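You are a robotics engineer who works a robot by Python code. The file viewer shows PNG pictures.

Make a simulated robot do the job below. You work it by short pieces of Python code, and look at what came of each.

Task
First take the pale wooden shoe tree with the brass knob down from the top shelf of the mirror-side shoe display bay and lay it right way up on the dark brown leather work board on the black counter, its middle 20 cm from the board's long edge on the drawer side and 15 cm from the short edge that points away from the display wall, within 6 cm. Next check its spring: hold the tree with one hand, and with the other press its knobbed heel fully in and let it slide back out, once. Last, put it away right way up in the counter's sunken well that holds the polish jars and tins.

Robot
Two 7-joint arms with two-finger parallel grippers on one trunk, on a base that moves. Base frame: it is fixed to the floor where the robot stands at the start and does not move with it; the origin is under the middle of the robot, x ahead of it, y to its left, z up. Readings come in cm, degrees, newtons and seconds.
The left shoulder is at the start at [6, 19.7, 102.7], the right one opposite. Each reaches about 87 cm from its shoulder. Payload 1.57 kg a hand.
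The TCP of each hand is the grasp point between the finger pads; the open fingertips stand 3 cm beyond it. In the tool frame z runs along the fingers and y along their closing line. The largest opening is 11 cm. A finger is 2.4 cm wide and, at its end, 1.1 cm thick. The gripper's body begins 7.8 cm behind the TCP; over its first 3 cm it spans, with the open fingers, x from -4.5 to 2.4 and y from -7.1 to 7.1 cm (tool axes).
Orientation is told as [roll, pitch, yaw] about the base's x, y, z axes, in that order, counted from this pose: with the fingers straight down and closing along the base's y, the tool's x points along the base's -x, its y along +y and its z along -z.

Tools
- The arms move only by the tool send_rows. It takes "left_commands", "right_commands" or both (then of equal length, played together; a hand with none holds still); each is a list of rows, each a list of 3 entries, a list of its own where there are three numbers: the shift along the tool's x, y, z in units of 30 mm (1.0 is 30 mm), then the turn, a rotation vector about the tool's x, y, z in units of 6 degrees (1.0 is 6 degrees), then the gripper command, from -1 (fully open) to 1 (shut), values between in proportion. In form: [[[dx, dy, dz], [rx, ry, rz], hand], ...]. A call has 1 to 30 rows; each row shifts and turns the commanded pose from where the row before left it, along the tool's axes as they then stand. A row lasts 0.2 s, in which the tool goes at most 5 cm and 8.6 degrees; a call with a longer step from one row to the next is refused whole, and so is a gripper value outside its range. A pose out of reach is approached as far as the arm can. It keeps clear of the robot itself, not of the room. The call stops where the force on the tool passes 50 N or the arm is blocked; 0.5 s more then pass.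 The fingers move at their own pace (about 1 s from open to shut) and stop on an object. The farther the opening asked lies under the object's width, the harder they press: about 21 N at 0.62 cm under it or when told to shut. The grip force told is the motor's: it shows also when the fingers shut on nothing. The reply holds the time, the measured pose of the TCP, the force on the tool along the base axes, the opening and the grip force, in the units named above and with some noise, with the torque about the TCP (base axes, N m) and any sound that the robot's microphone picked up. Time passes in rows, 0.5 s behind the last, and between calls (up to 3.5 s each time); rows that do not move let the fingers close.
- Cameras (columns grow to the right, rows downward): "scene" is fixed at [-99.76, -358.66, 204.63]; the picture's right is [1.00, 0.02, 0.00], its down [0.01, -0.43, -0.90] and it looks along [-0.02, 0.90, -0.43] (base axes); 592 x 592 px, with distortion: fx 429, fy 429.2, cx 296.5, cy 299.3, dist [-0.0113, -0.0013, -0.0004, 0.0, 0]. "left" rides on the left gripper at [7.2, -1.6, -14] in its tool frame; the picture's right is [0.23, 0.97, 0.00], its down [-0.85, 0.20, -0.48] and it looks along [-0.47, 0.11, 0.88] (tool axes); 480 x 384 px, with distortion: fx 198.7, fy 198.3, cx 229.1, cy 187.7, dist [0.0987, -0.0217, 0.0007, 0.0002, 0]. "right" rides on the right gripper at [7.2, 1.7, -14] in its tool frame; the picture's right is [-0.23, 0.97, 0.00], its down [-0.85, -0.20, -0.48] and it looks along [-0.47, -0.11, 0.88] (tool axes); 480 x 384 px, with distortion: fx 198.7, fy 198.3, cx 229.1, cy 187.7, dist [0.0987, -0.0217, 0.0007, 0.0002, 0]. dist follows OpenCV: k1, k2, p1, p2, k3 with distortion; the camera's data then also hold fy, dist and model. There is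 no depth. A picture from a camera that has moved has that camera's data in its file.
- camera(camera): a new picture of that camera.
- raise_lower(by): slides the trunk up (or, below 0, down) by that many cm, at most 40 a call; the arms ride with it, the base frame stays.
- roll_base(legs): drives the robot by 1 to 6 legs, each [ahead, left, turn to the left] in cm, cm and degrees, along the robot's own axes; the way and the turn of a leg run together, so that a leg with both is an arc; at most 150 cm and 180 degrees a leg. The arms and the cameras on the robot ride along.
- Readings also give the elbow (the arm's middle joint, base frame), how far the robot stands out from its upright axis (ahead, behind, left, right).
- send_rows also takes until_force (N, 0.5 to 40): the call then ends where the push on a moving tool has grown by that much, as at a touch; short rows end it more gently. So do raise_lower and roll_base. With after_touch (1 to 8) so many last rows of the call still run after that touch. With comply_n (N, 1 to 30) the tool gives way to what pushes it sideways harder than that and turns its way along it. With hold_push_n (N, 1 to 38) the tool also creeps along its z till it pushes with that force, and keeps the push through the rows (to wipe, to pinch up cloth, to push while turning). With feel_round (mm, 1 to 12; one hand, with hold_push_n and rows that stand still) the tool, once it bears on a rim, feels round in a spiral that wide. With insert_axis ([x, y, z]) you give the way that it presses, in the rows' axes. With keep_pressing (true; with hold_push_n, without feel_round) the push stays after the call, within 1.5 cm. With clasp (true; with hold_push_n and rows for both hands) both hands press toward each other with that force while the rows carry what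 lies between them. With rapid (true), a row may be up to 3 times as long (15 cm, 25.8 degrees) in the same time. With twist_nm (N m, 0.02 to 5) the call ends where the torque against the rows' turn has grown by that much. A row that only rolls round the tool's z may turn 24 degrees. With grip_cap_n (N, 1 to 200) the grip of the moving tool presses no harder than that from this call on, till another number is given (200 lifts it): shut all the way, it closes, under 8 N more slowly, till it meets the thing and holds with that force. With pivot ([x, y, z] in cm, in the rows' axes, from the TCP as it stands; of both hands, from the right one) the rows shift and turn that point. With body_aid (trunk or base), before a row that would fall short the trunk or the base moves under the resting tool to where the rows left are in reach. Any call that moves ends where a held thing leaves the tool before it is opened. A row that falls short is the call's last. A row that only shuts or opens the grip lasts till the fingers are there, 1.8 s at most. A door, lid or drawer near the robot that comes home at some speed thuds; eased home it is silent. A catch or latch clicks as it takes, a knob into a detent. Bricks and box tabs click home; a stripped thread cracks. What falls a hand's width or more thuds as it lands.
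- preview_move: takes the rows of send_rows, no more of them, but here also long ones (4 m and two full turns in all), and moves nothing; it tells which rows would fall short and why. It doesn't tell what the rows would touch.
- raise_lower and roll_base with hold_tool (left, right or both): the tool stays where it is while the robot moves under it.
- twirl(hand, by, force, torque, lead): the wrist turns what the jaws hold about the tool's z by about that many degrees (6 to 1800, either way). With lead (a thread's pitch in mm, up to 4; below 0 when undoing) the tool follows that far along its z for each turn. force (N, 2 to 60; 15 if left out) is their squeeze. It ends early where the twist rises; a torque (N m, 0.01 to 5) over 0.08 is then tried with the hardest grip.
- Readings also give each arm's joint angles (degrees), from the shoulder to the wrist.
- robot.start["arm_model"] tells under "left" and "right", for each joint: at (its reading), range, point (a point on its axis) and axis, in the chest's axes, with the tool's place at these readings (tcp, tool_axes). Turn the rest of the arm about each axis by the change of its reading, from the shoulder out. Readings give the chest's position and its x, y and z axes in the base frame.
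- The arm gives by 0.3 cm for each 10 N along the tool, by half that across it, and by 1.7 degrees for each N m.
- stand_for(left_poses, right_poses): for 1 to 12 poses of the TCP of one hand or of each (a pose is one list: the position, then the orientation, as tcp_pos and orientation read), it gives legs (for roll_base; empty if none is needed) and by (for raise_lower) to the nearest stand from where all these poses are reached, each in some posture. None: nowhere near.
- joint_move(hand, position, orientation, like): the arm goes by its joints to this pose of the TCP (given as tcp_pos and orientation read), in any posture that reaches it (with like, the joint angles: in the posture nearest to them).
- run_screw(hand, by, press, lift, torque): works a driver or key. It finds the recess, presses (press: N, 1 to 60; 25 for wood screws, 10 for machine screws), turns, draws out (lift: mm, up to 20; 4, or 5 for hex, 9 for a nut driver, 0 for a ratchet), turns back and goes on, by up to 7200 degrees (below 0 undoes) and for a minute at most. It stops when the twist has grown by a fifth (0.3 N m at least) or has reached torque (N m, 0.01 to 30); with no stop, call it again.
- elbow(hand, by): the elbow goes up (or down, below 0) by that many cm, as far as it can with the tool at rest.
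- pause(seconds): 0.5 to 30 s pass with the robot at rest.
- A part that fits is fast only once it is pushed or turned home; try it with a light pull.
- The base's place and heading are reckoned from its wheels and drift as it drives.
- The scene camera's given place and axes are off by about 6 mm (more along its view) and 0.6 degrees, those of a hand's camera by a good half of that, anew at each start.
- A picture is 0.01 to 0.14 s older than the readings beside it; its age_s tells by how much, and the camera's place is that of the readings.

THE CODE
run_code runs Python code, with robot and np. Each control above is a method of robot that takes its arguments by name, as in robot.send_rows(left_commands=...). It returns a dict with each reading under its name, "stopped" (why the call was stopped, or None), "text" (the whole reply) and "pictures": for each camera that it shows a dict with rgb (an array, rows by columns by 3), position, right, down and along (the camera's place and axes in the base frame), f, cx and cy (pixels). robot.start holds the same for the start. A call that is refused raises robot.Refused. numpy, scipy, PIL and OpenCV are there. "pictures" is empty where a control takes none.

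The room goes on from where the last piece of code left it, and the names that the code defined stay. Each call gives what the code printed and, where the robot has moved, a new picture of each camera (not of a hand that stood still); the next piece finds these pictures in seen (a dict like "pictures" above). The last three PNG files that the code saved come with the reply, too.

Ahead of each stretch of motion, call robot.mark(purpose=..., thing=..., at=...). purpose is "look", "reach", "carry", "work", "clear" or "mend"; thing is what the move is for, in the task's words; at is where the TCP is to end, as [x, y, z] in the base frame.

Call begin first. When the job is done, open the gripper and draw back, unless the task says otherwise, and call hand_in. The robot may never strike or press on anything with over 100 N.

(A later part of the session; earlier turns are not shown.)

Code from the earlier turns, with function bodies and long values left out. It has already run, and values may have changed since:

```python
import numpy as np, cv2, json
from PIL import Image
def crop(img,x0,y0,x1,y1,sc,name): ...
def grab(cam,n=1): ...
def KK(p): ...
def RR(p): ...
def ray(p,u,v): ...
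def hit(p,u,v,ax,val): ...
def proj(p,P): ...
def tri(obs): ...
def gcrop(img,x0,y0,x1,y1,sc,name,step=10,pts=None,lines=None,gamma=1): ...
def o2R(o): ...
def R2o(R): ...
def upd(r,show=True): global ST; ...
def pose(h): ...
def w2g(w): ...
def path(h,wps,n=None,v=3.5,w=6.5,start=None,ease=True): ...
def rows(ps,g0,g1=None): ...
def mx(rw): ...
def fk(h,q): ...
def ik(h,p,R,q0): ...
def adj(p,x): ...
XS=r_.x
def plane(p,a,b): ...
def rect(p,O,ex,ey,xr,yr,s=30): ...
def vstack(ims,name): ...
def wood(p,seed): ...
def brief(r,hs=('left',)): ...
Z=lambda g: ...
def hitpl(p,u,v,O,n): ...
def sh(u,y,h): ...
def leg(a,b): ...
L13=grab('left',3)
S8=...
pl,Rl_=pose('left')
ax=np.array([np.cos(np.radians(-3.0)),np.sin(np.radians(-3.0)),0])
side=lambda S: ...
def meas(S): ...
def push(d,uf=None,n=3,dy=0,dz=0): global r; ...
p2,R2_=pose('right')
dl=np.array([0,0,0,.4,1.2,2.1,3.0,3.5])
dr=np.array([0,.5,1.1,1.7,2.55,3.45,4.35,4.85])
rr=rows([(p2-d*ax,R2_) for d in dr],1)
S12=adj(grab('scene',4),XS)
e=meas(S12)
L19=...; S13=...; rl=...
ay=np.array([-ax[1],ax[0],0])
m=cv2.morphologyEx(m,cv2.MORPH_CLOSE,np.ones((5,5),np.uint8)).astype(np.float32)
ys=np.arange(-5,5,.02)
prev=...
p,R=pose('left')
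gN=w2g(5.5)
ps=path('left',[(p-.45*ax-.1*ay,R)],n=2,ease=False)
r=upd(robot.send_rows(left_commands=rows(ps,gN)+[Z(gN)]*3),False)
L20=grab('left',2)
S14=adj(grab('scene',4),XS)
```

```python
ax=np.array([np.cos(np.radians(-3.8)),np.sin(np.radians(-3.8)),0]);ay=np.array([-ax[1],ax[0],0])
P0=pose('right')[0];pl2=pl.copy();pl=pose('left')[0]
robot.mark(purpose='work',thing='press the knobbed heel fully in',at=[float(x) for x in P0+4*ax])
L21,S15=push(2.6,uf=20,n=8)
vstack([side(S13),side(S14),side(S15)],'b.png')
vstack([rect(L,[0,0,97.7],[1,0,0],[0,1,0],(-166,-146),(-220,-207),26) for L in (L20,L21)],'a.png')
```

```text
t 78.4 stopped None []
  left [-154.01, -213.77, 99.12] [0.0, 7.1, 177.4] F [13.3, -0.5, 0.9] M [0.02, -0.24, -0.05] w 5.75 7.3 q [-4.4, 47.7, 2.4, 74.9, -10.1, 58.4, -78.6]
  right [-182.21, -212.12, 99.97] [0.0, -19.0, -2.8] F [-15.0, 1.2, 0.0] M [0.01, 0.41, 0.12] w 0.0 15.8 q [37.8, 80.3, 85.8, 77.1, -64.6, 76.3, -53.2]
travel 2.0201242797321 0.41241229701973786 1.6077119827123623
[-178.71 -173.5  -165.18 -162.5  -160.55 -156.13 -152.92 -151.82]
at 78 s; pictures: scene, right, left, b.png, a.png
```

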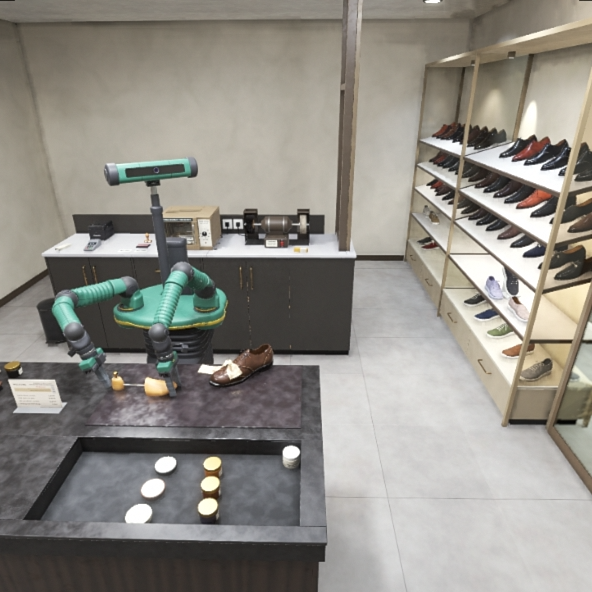

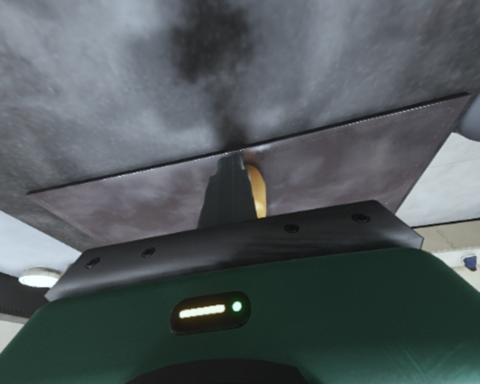

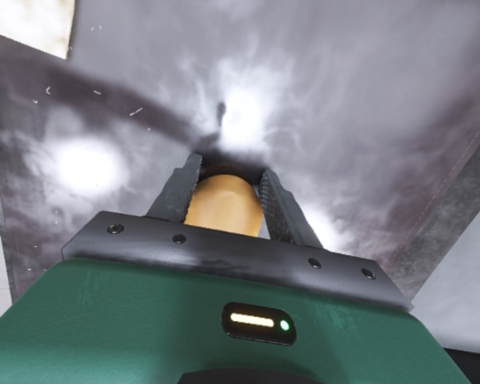

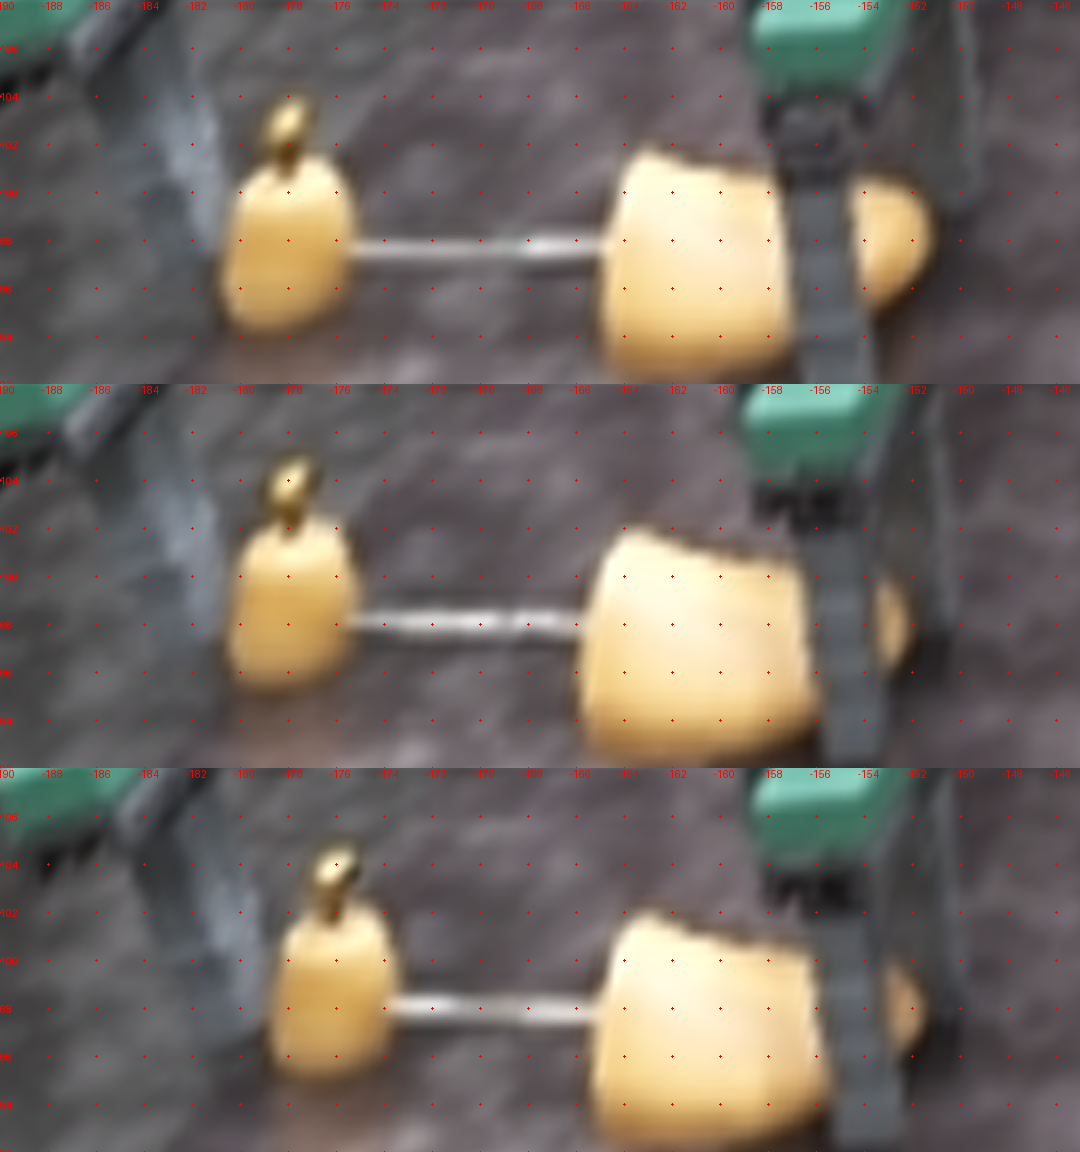

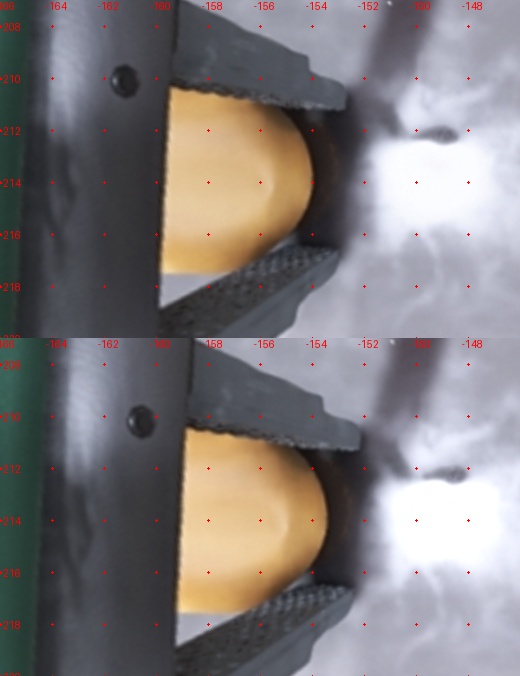

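```python
L22,S16=push(2.0,uf=16,n=7)
vstack([side(S14),side(S15),side(S16)],'b.png')
vstack([rect(L,[0,0,97.7],[1,0,0],[0,1,0],(-166,-146),(-220,-207),26) for L in (L21,L22)],'a.png')
```

```text
t 80.3 stopped None []
  left [-153.66, -213.92, 99.1] [0.2, 7.3, 177.3] F [19.2, -2.0, 1.4] M [-0.08, -0.31, -0.08] w 5.76 8.0 q [-4.3, 47.6, 2.2, 74.9, -10.4, 58.4, -78.7]
  right [-180.54, -212.26, 100.19] [0.1, -18.6, -2.8] F [-21.4, 0.1, 0.4] M [0.01, 0.51, 0.11] w 0.0 16.3 q [35.5, 79.7, 85.1, 76.7, -64.5, 75.7, -51.4]
travel 3.6957310778358385 0.7715838959819481 2.9241471818538907
[-176.97 -171.82 -164.82 -161.97 -160.55 -155.82 -152.61 -151.61]
at 80 s; pictures: scene, right, b.png, a.png
```

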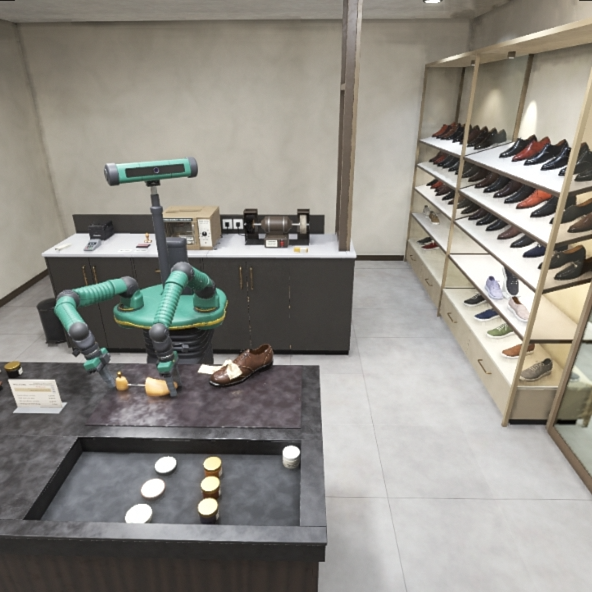

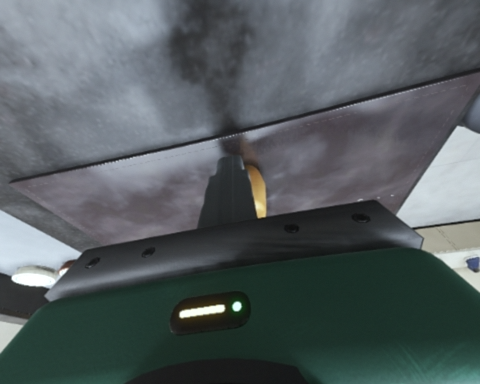

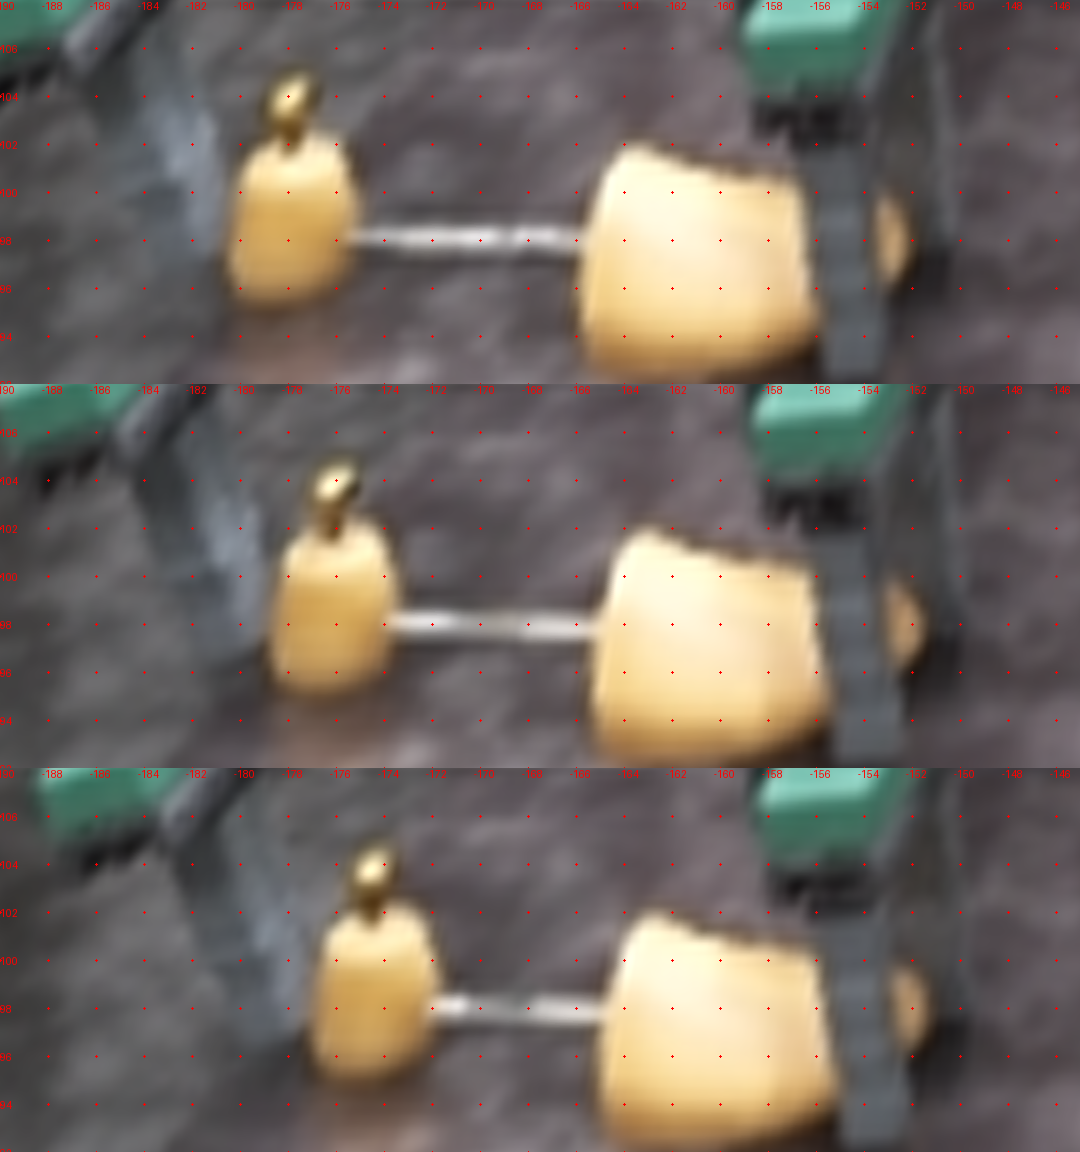

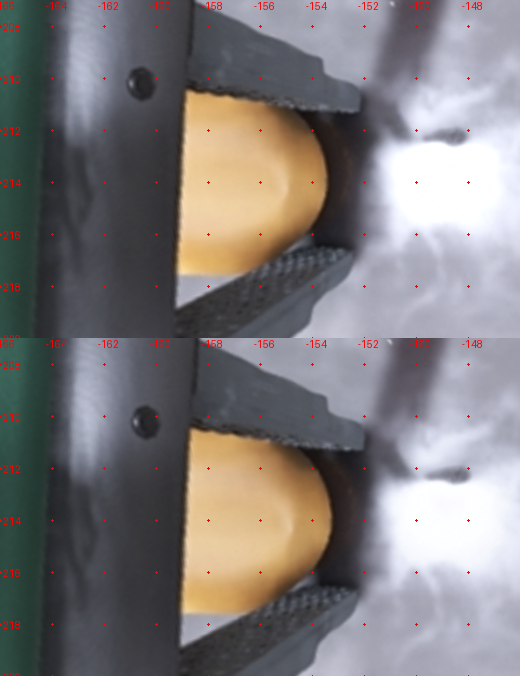

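```python
L23,S17=push(1.3,uf=14,n=6)
vstack([side(S14),side(S16),side(S17)],'b.png')
```

```text
t 81.8 stopped None []
  left [-153.46, -213.89, 99.1] [0.1, 7.5, 177.4] F [23.7, -1.8, 2.7] M [-0.01, -0.35, -0.04] w 5.79 8.4 q [-4.3, 47.7, 2.1, 74.9, -10.5, 58.5, -78.6]
  right [-179.24, -212.26, 100.22] [0.2, -18.4, -2.9] F [-24.7, 1.5, 1.1] M [0.05, 0.59, 0.19] w 0.0 15.8 q [34.0, 79.4, 84.7, 76.5, -64.4, 75.3, -50.3]
travel 4.992872986615487 0.9691559726283467 4.023717013987141
[-175.87 -170.76 -164.61 -161.87 -160.34 -155.66 -152.5  -151.34]
at 82 s; pictures: scene, right, b.png
```

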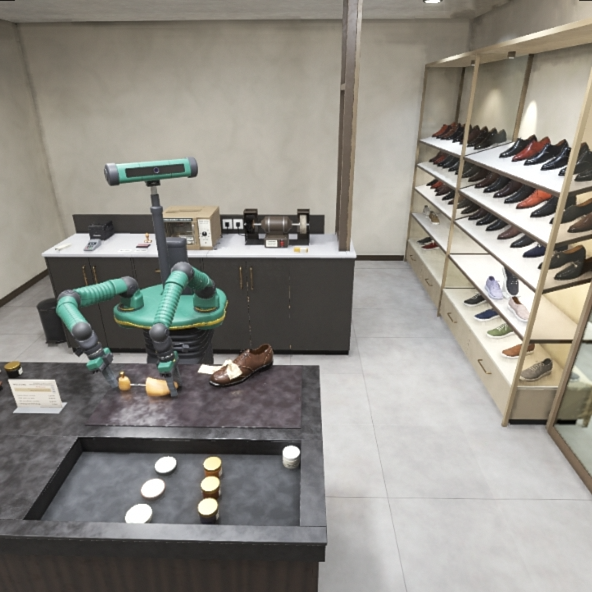

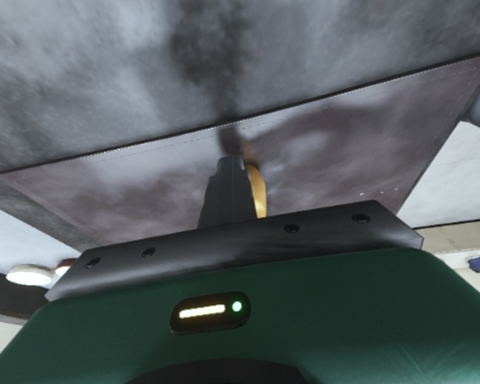

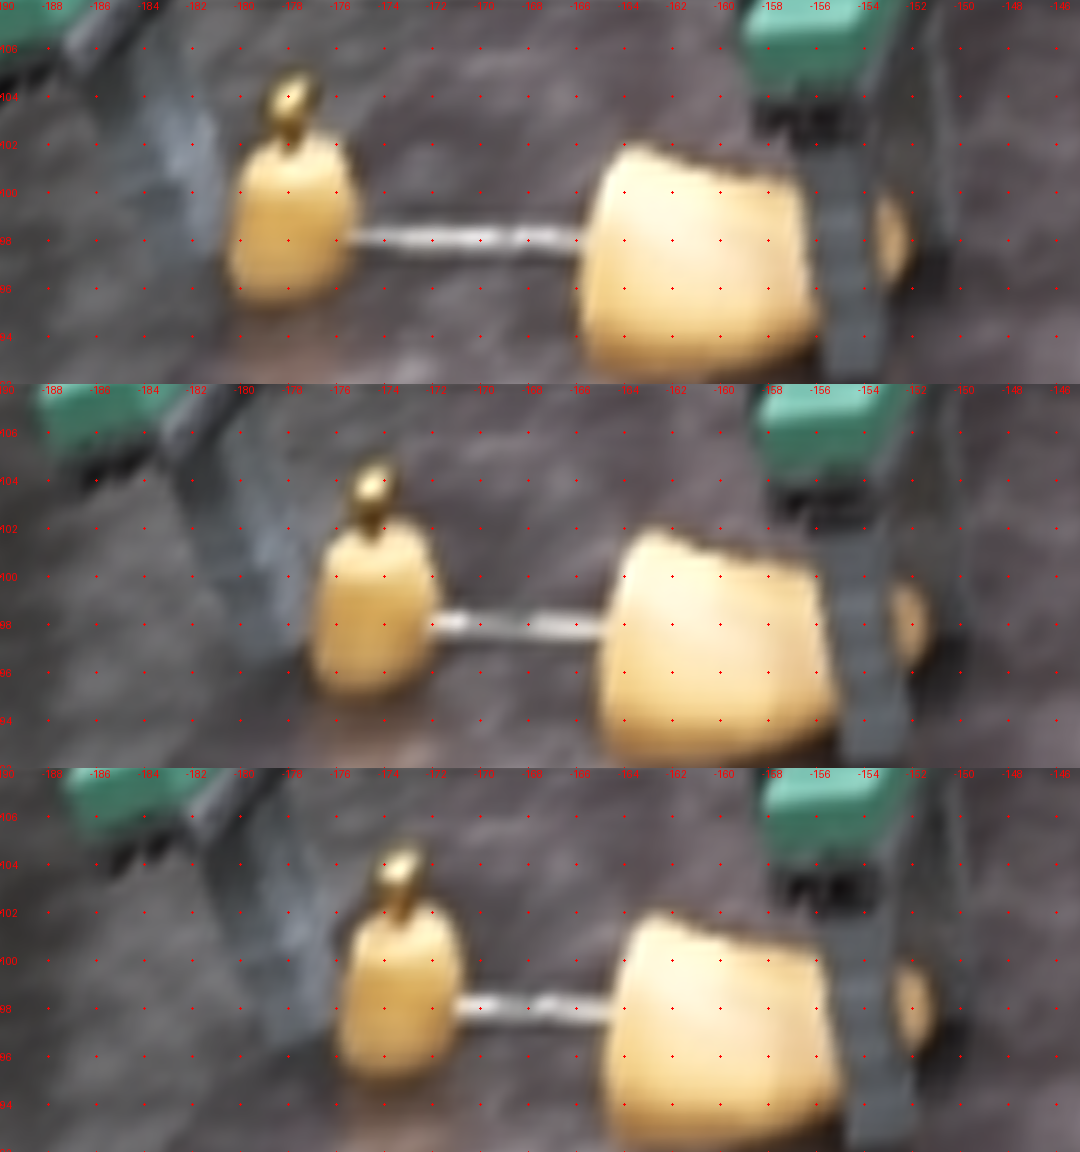

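```python
L24,S18=push(1.3,uf=15,n=6)
vstack([side(S14),side(S17),side(S18)],'b.png')
```

```text
t 83.3 stopped None []
  left [-153.3, -213.67, 99.11] [0.0, 7.8, 177.4] F [29.1, -2.4, 2.7] M [-0.03, -0.42, -0.03] w 5.82 10.6 q [-4.3, 47.6, 1.9, 75.0, -10.7, 58.4, -78.7]
  right [-178.24, -212.19, 100.15] [0.1, -18.1, -3.0] F [-31.3, 2.1, 2.6] M [0.05, 0.73, 0.17] w 0.0 16.0 q [32.6, 79.9, 85.5, 76.1, -65.7, 75.9, -48.7]
travel 5.986035281879537 1.1142239494670714 4.871811332412466
[-174.97 -169.71 -164.29 -161.45 -160.29 -155.39 -152.34 -151.08]
at 83 s; pictures: scene, right, b.png
```

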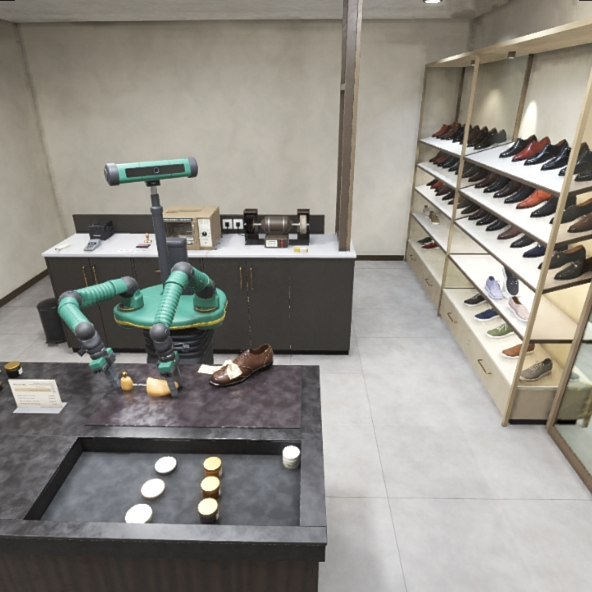

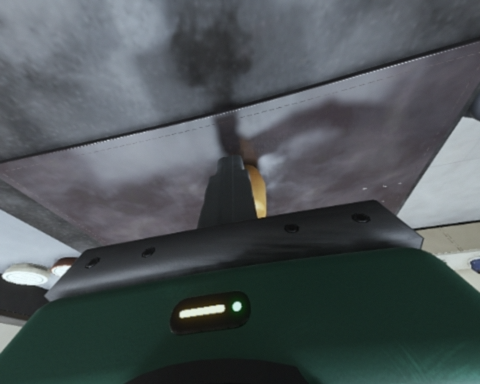

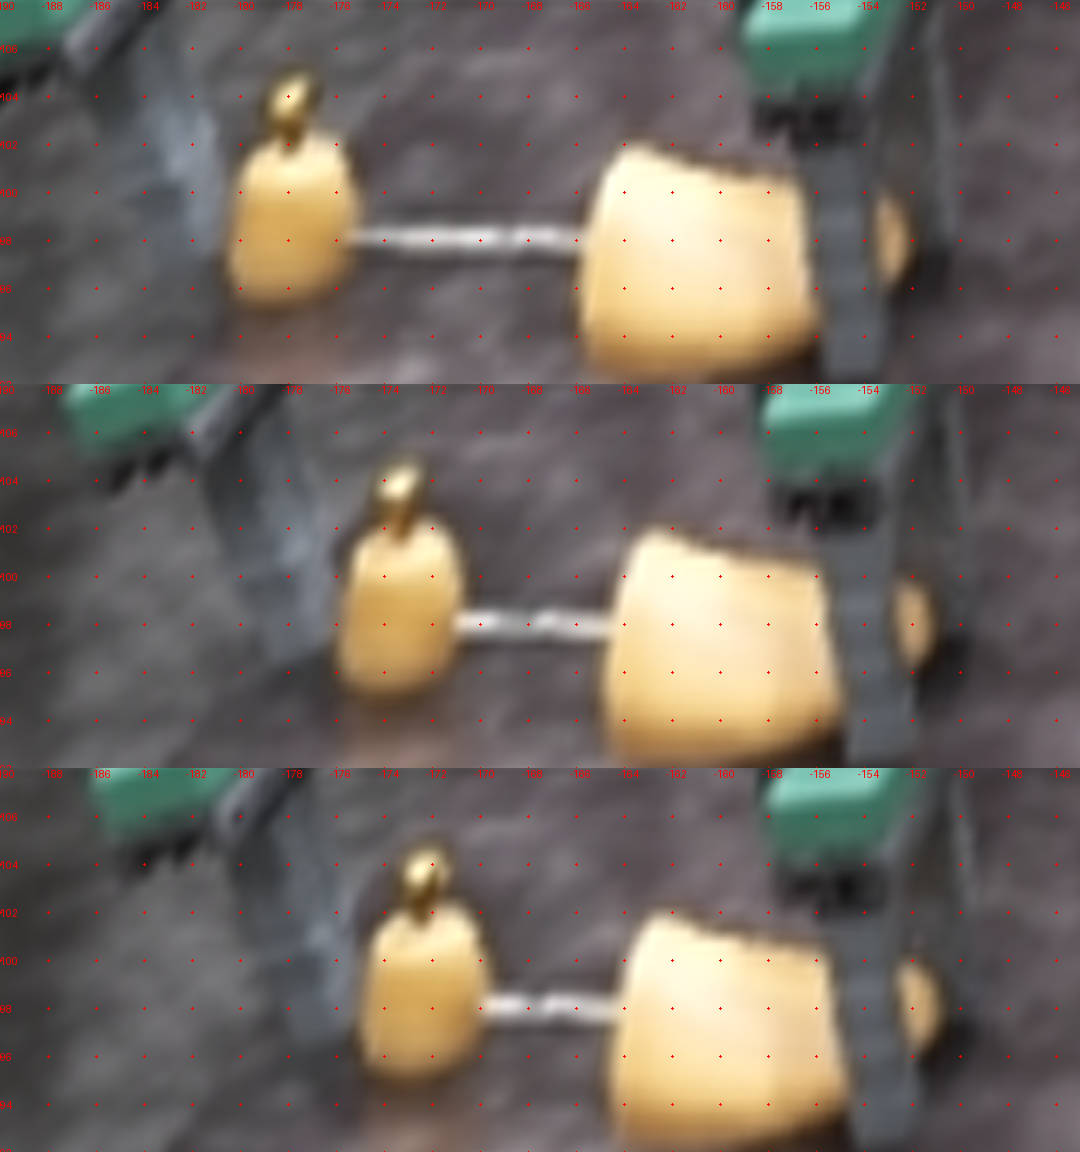

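```python
L25,S19=push(.5,n=3)
vstack([side(S14),side(S18),side(S19)],'b.png')
```

```text
t 84.2 stopped None []
  left [-152.94, -213.79, 99.1] [0.1, 8.1, 177.5] F [33.7, -3.9, 2.1] M [-0.05, -0.5, -0.02] w 5.85 11.5 q [-4.2, 47.6, 1.8, 75.0, -10.9, 58.4, -78.7]
  right [-178.0, -212.31, 100.17] [0.1, -17.7, -3.0] F [-36.6, 2.6, 2.6] M [0.08, 0.82, 0.2] w 0.0 15.6 q [32.0, 79.6, 85.2, 76.0, -65.8, 75.9, -48.2]
travel 6.233460502317638 1.4813853461002233 4.752075156217415
[-174.55 -169.45 -164.03 -160.92 -160.45 -155.13 -152.08 -150.76]
at 84 s; pictures: scene, right, b.png
```

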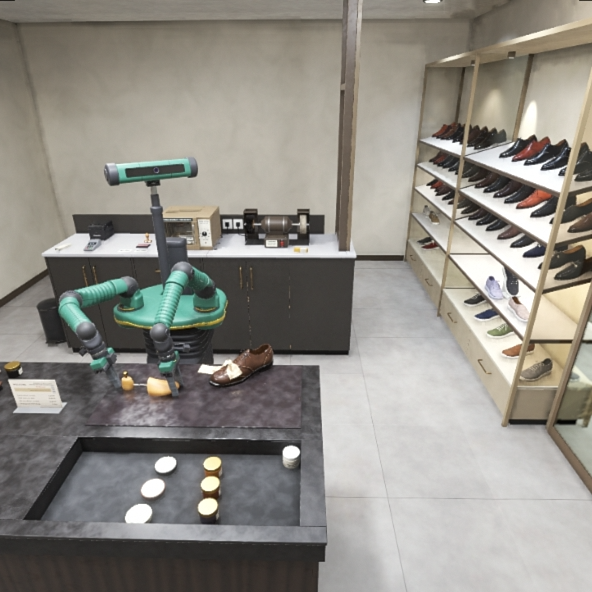

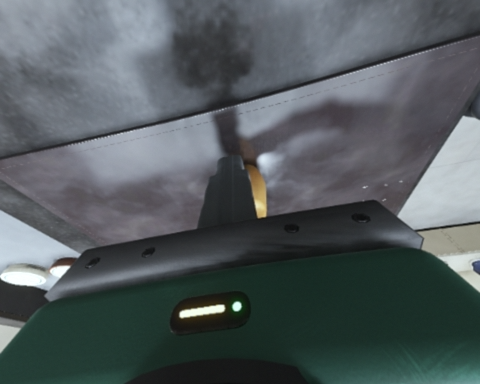

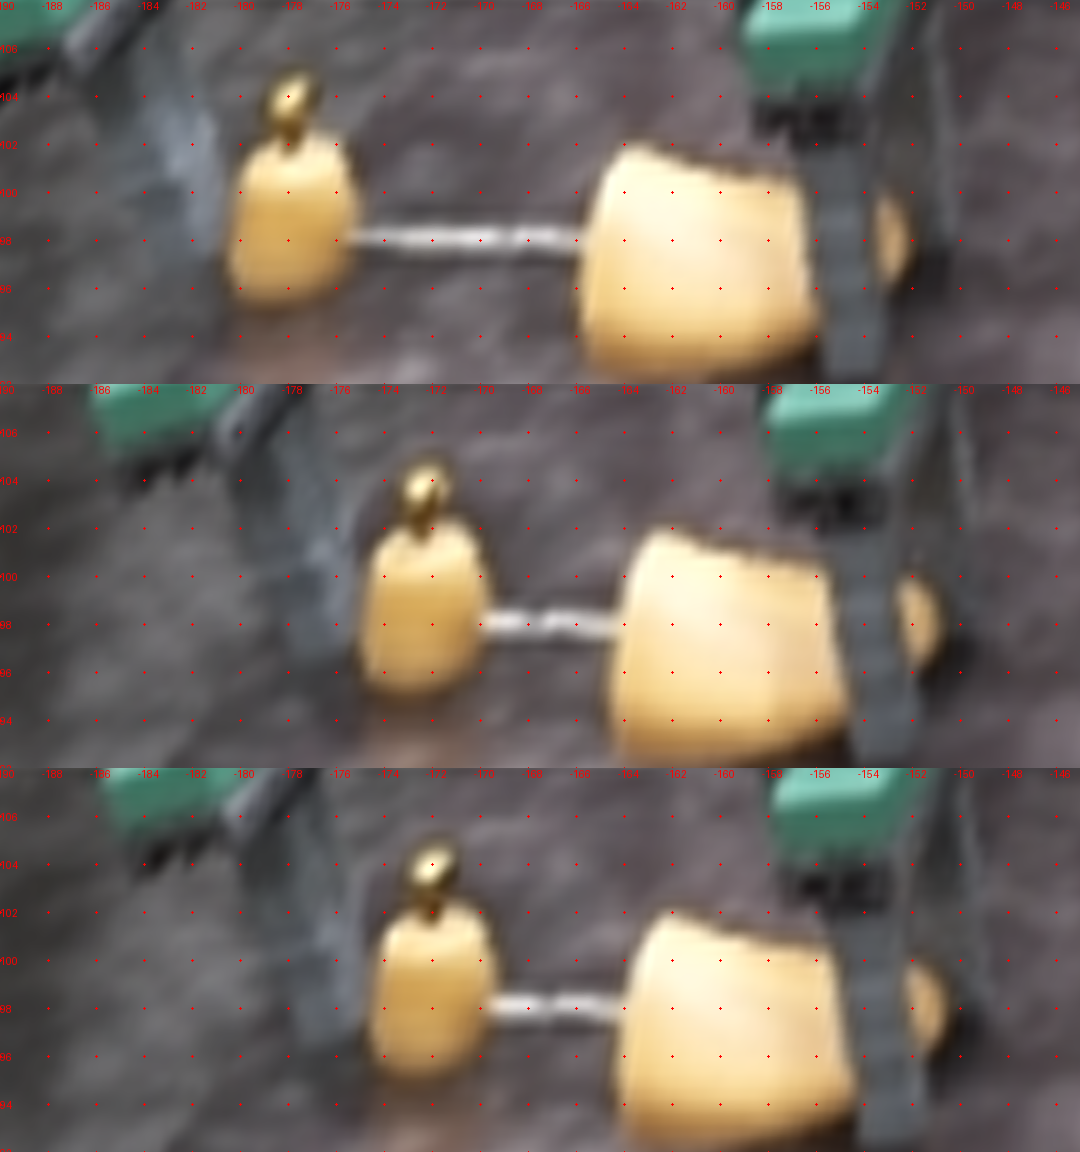

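```python
Rc=o2R([0,-19.9,-2.8])
ds=np.r_[0,np.cumsum([.3,.6,.7,.7,.7,.7,.7,.7,.7,.6,.5,.35,.2,.2,.2,.3,.5,.5])];print(ds[-1])
rr=rows([(P0-d*ax,Rc) for d in ds],1)
robot.mark(purpose='work',thing='let the knobbed heel slide back out',at=[float(x) for x in P0-1.4*ax])
r=upd(robot.send_rows(right_commands=rr),False);brief(r,('left','right'))
L26=grab('left',2);S20=adj(grab('scene',4),XS);print(meas(S20))
vstack([side(S14),side(S19),side(S20)],'b.png')
vstack([rect(L,[0,0,97.7],[1,0,0],[0,1,0],(-166,-146),(-220,-207),26) for L in (L19,L26)],'a.png')
vstack([rect(S,[0,0,97.6],[1,0,0],[0,1,0],(-190,-140),(-223,-203),22) for S in (S8,S20)],'c.png')
```

```text
9.15
t 88.1 stopped stopped in row 18 (left hand): the held thing left the tool; the commanded pose is now the measured one ['stopped in row 18 (left hand): the held thing left the tool; the commanded pose is now the measured one']
  left [-154.57, -213.75, 99.0] [0.0, 5.9, 177.1] F [0.7, -0.5, 0.1] M [0.02, -0.02, -0.01] w 5.51 0.3 q [-4.3, 47.6, 2.9, 74.8, -9.5, 58.4, -78.9]
  right [-185.47, -211.73, 100.17] [0.0, -20.1, -2.7] F [-0.5, -0.5, -1.0] M [0.0, 0.01, -0.02] w 0.0 15.9 q [42.2, 80.7, 86.3, 77.7, -63.4, 76.9, -57.0]
[-180.87 -175.55 -165.97 -163.34 -160.76 -156.76 -153.29 -152.97]
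at 88 s; pictures: scene, right, left, b.png, a.png, c.png
```

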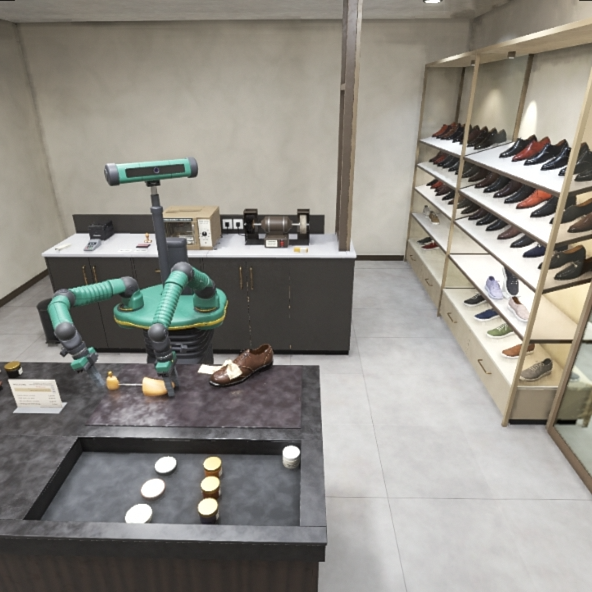

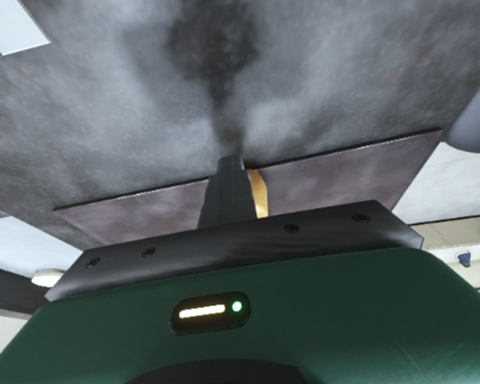

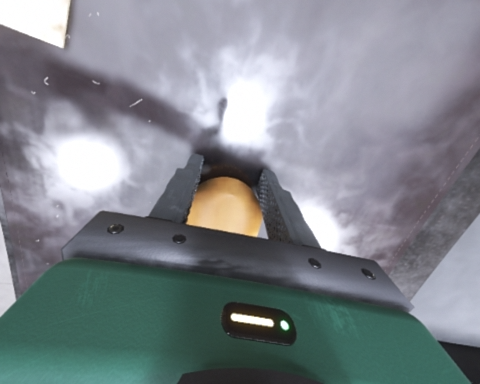

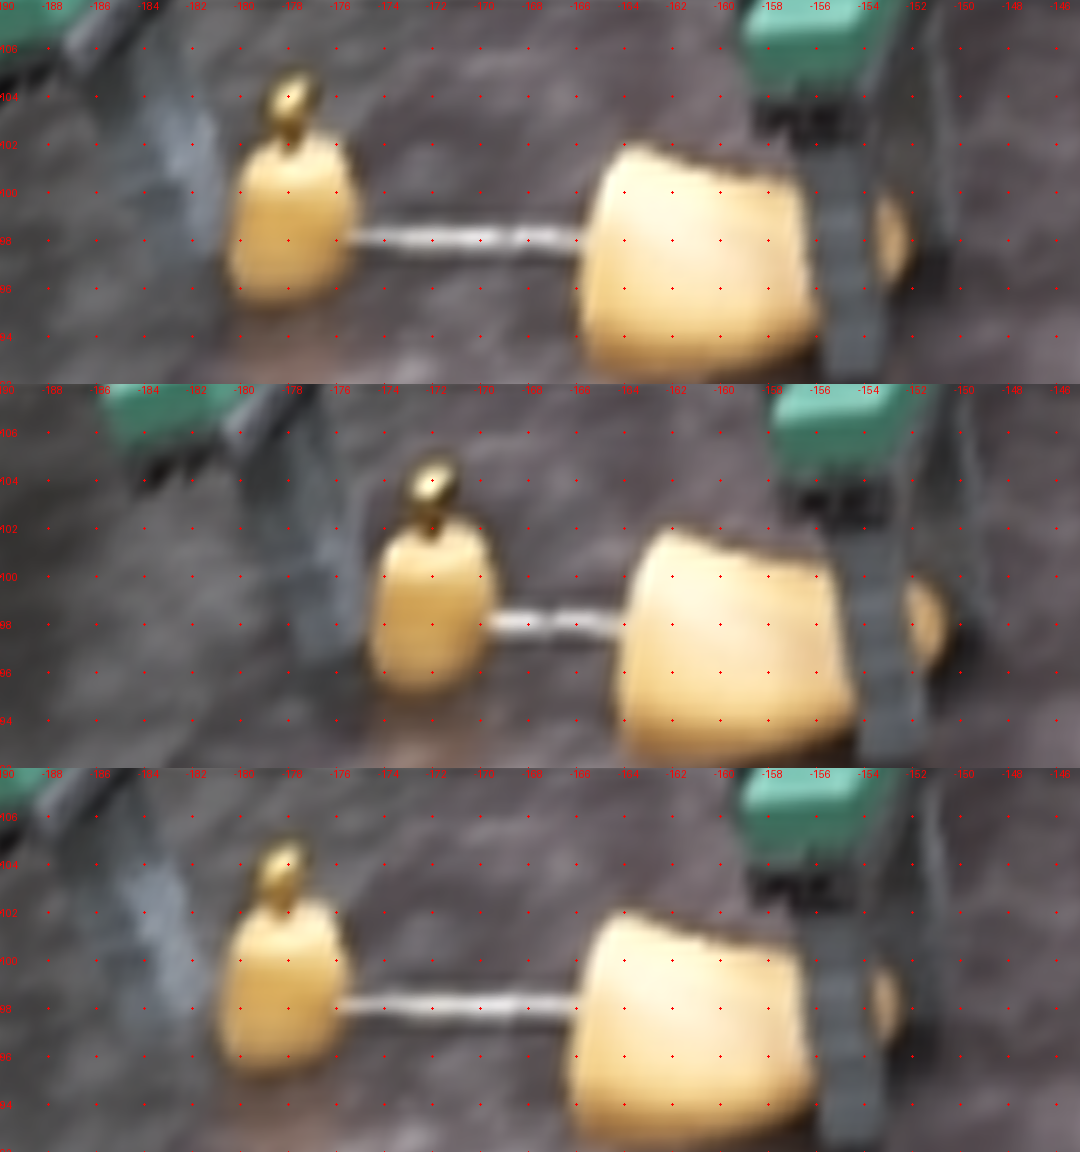

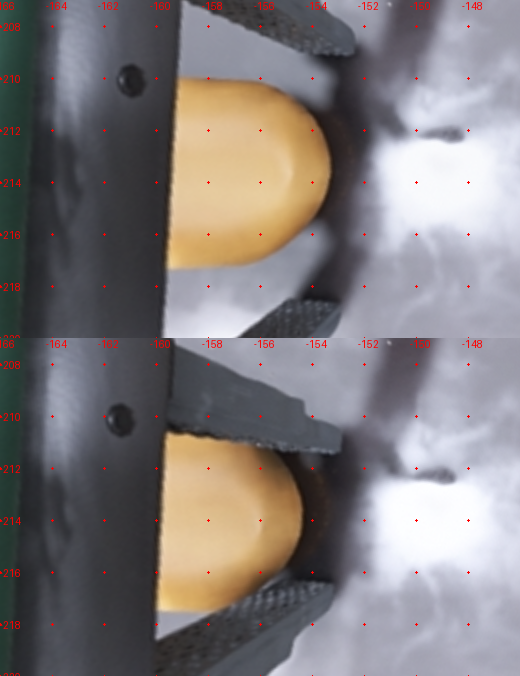

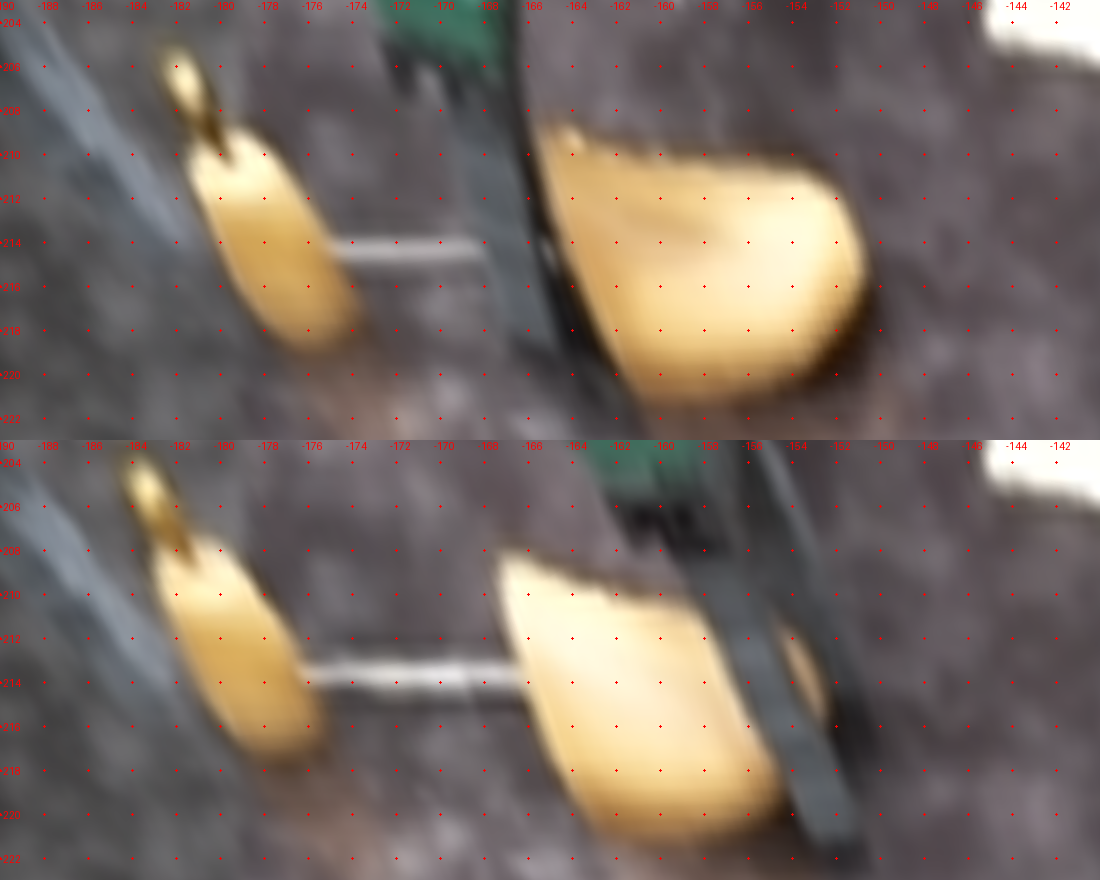

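```python
G3=np.array([-169.0,-212.3,99.05]);R3_=o2R([-.5,-17.4,173.9])
p,R=pose('left');p2,R2_=pose('right')
psL=path('left',[((p+G3)/2+[0,0,1.8],[0,-6,175]),(G3,R3_)],n=10)
psR=path('right',[(p2+[-2.5,3,8],R2_),([-193,-187,120],R2_)],n=13)
rl=[Z(w2g(10.5))]*3+rows(psL,w2g(10.5));rr=rows(psR,1);print(mx(rl),mx(rr))
t=robot.preview_move(left_commands=rl,right_commands=rr)['text'];print(t)
if t.startswith('every'):
    robot.mark(purpose='reach',thing='shoe tree, by its sleeve',at=[float(x) for x in G3])
    r=upd(robot.send_rows(left_commands=rl,right_commands=rr),False);brief(r,('left','right'))
    L27=grab('left',3)
    Image.fromarray(np.hstack([x['rgb'][100:250,160:320] for x in (L13,L27)])).resize((1280,600),Image.BICUBIC).save('a.png')
    gcrop(L27['rgb'],190,160,270,235,12,'b.png')
```

```text
(13, np.float64(1.8484803041026687), np.float64(2.944752275815579)) (13, np.float64(3.533767687301057), np.float64(0.0))
every row is in reach
t 91.1 stopped None []
  left [-169.1, -212.35, 99.0] [-0.7, -17.0, 174.0] F [-0.3, 0.3, 1.4] M [-0.07, 0.0, 0.01] w 10.42 0.1 q [-1.5, 51.5, 16.7, 71.7, 4.8, 56.2, -84.3]
  right [-193.05, -187.02, 120.0] [-0.2, -20.1, -2.7] F [1.6, 0.2, 0.4] M [-0.02, -0.01, -0.01] w 0.0 16.2 q [88.5, 67.5, 122.5, 115.9, -39.1, 92.9, -48.1]
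at 91 s; pictures: scene, right, left, a.png, b.png
```

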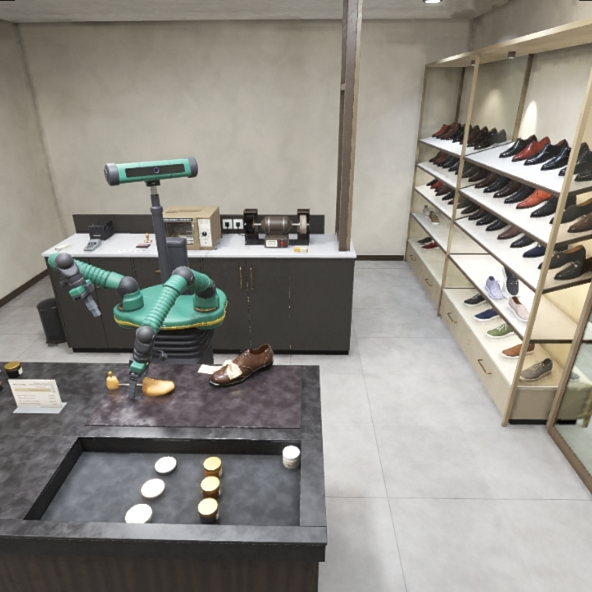

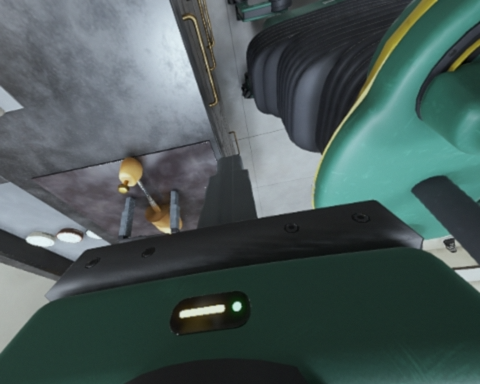

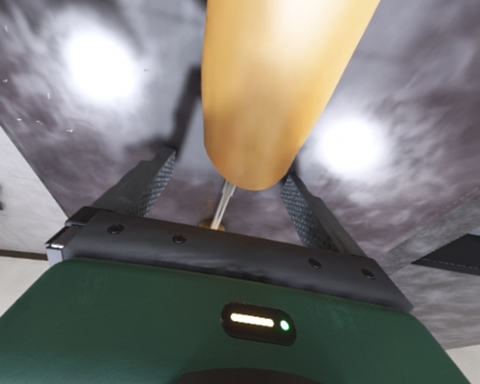

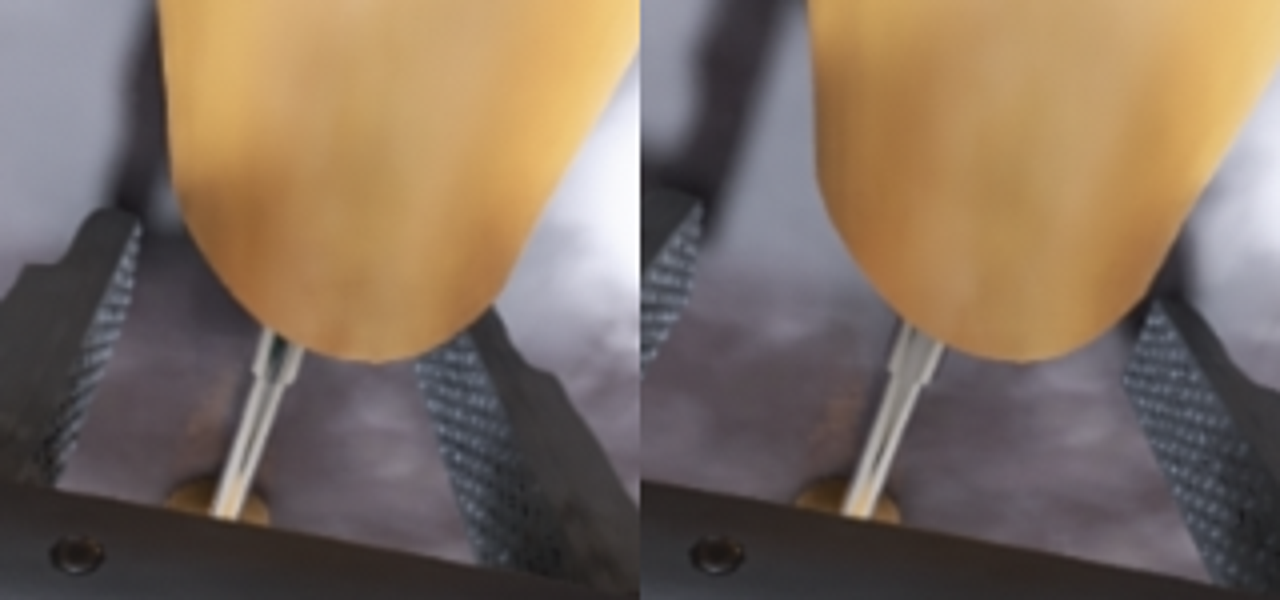

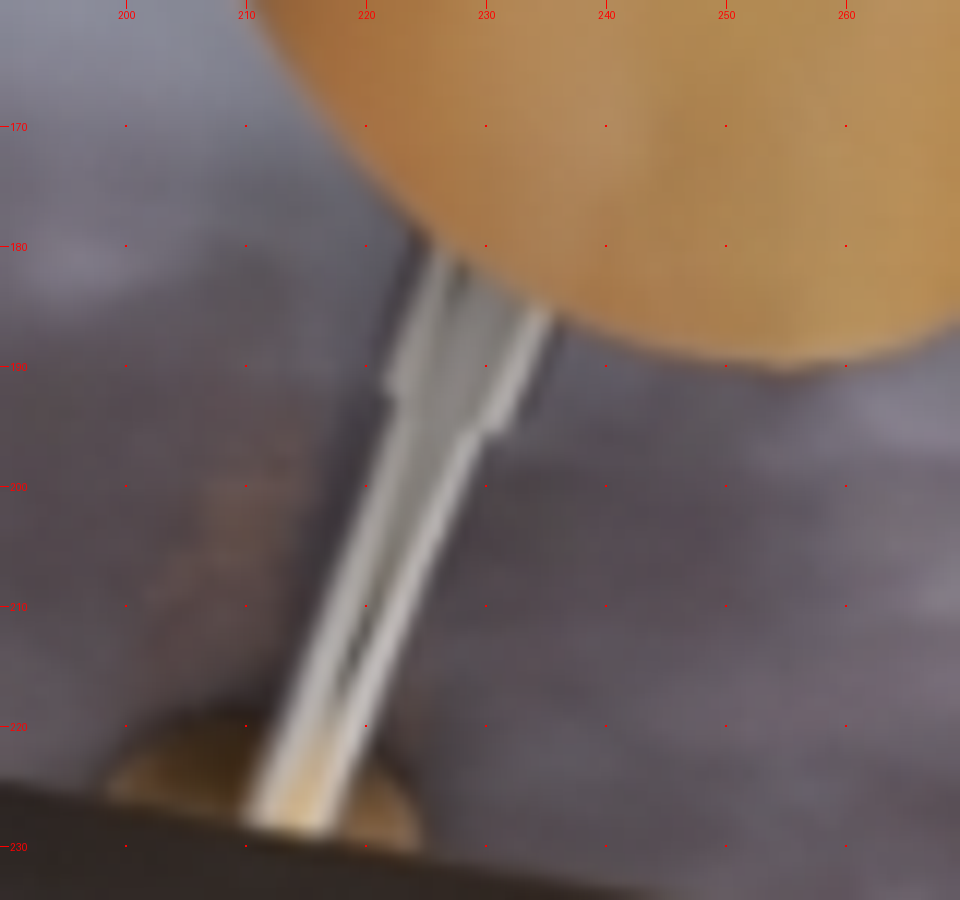

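```python
p,R=pose('left');Rq=o2R([-.3,-17.3,172.8])
ps=path('left',[(p+[.05,0,.12],Rq)],n=1,ease=False)
r=upd(robot.send_rows(left_commands=rows(ps,1)+[Z(1)]*5),False);brief(r)
L28=grab('left',2);PG3=pose('left')
if 1.1<r['left_gripper_width']<1.5 and r['left_grip_force']>15:
    p,R=pose('left');Rc=o2R([-.3,-17.3,177.2])
    ps=path('left',[(p+[.5,.5,6],R),(p+[11,6,20],Rc)],n=10)
    robot.mark(purpose='carry',thing='shoe tree to the sunken well',at=[float(x) for x in ps[-1][0]])
    r=upd(robot.send_rows(left_commands=rows(ps,1)))
    L29=grab('left',2);S21=adj(grab('scene',3),XS)
    Image.fromarray(np.hstack([x['rgb'][:260,100:400] for x in (L28,L29)])).resize((1200,520)).save('a.png')
    gcrop(S21['rgb'],60,230,300,400,5,'b.png',20)
```

```text
t 92.4 stopped None []
  left [-168.89, -212.35, 99.05] [-0.3, -17.6, 172.5] F [0.0, 0.1, 0.0] M [-0.03, 0.03, -0.01] w 1.27 20.8 q [-0.7, 51.2, 17.4, 72.2, 4.9, 56.0, -86.0]
time: 95.1
left_tcp_pos: [-158.02, -206.15, 119.09]
left_orientation: [0.0, -17.2, 177.3]
left_contact_force: [-0.8, -0.7, -2.3]
left_moment: [0.0, 0.08, 0.01]
left_gripper_width: 1.26
left_grip_force: 21.2
left_joint angles: [13.9, 22.5, 18.5, 81.8, 10.6, 75.8, -89.4]
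left_elbow: [-147.13, -175.64, 146.01]
right_tcp_pos: [-193.1, -187.08, 119.96]
right_orientation: [0.1, -20.1, -2.8]
right_contact_force: [0.2, 0.0, -0.3]
right_moment: [0.04, 0.02, 0.0]
right_gripper_width: 0.0
right_grip_force: 16.0
right_joint angles: [88.3, 67.6, 122.3, 115.7, -39.0, 93.1, -48.2]
right_elbow: [-216.39, -161.37, 132.24]
left joints allow a turn about the tool's z of: [90.0, -280.0]
trunk travel left (down, up): [-68.2, 30.8]
robot x, y, heading: [-168.17, -153.69, -92.8]
stands out: [57.6, 33.0, 30.7, 55.4]
chest position: [-168.43, -153.87, 118.45]
chest axes: [[-0.0463, -0.9989, -0.0023], [0.9989, -0.0463, 0.0008], [-0.001, -0.0023, 1.0]]
at 95 s; pictures: scene, left, a.png, b.png
```

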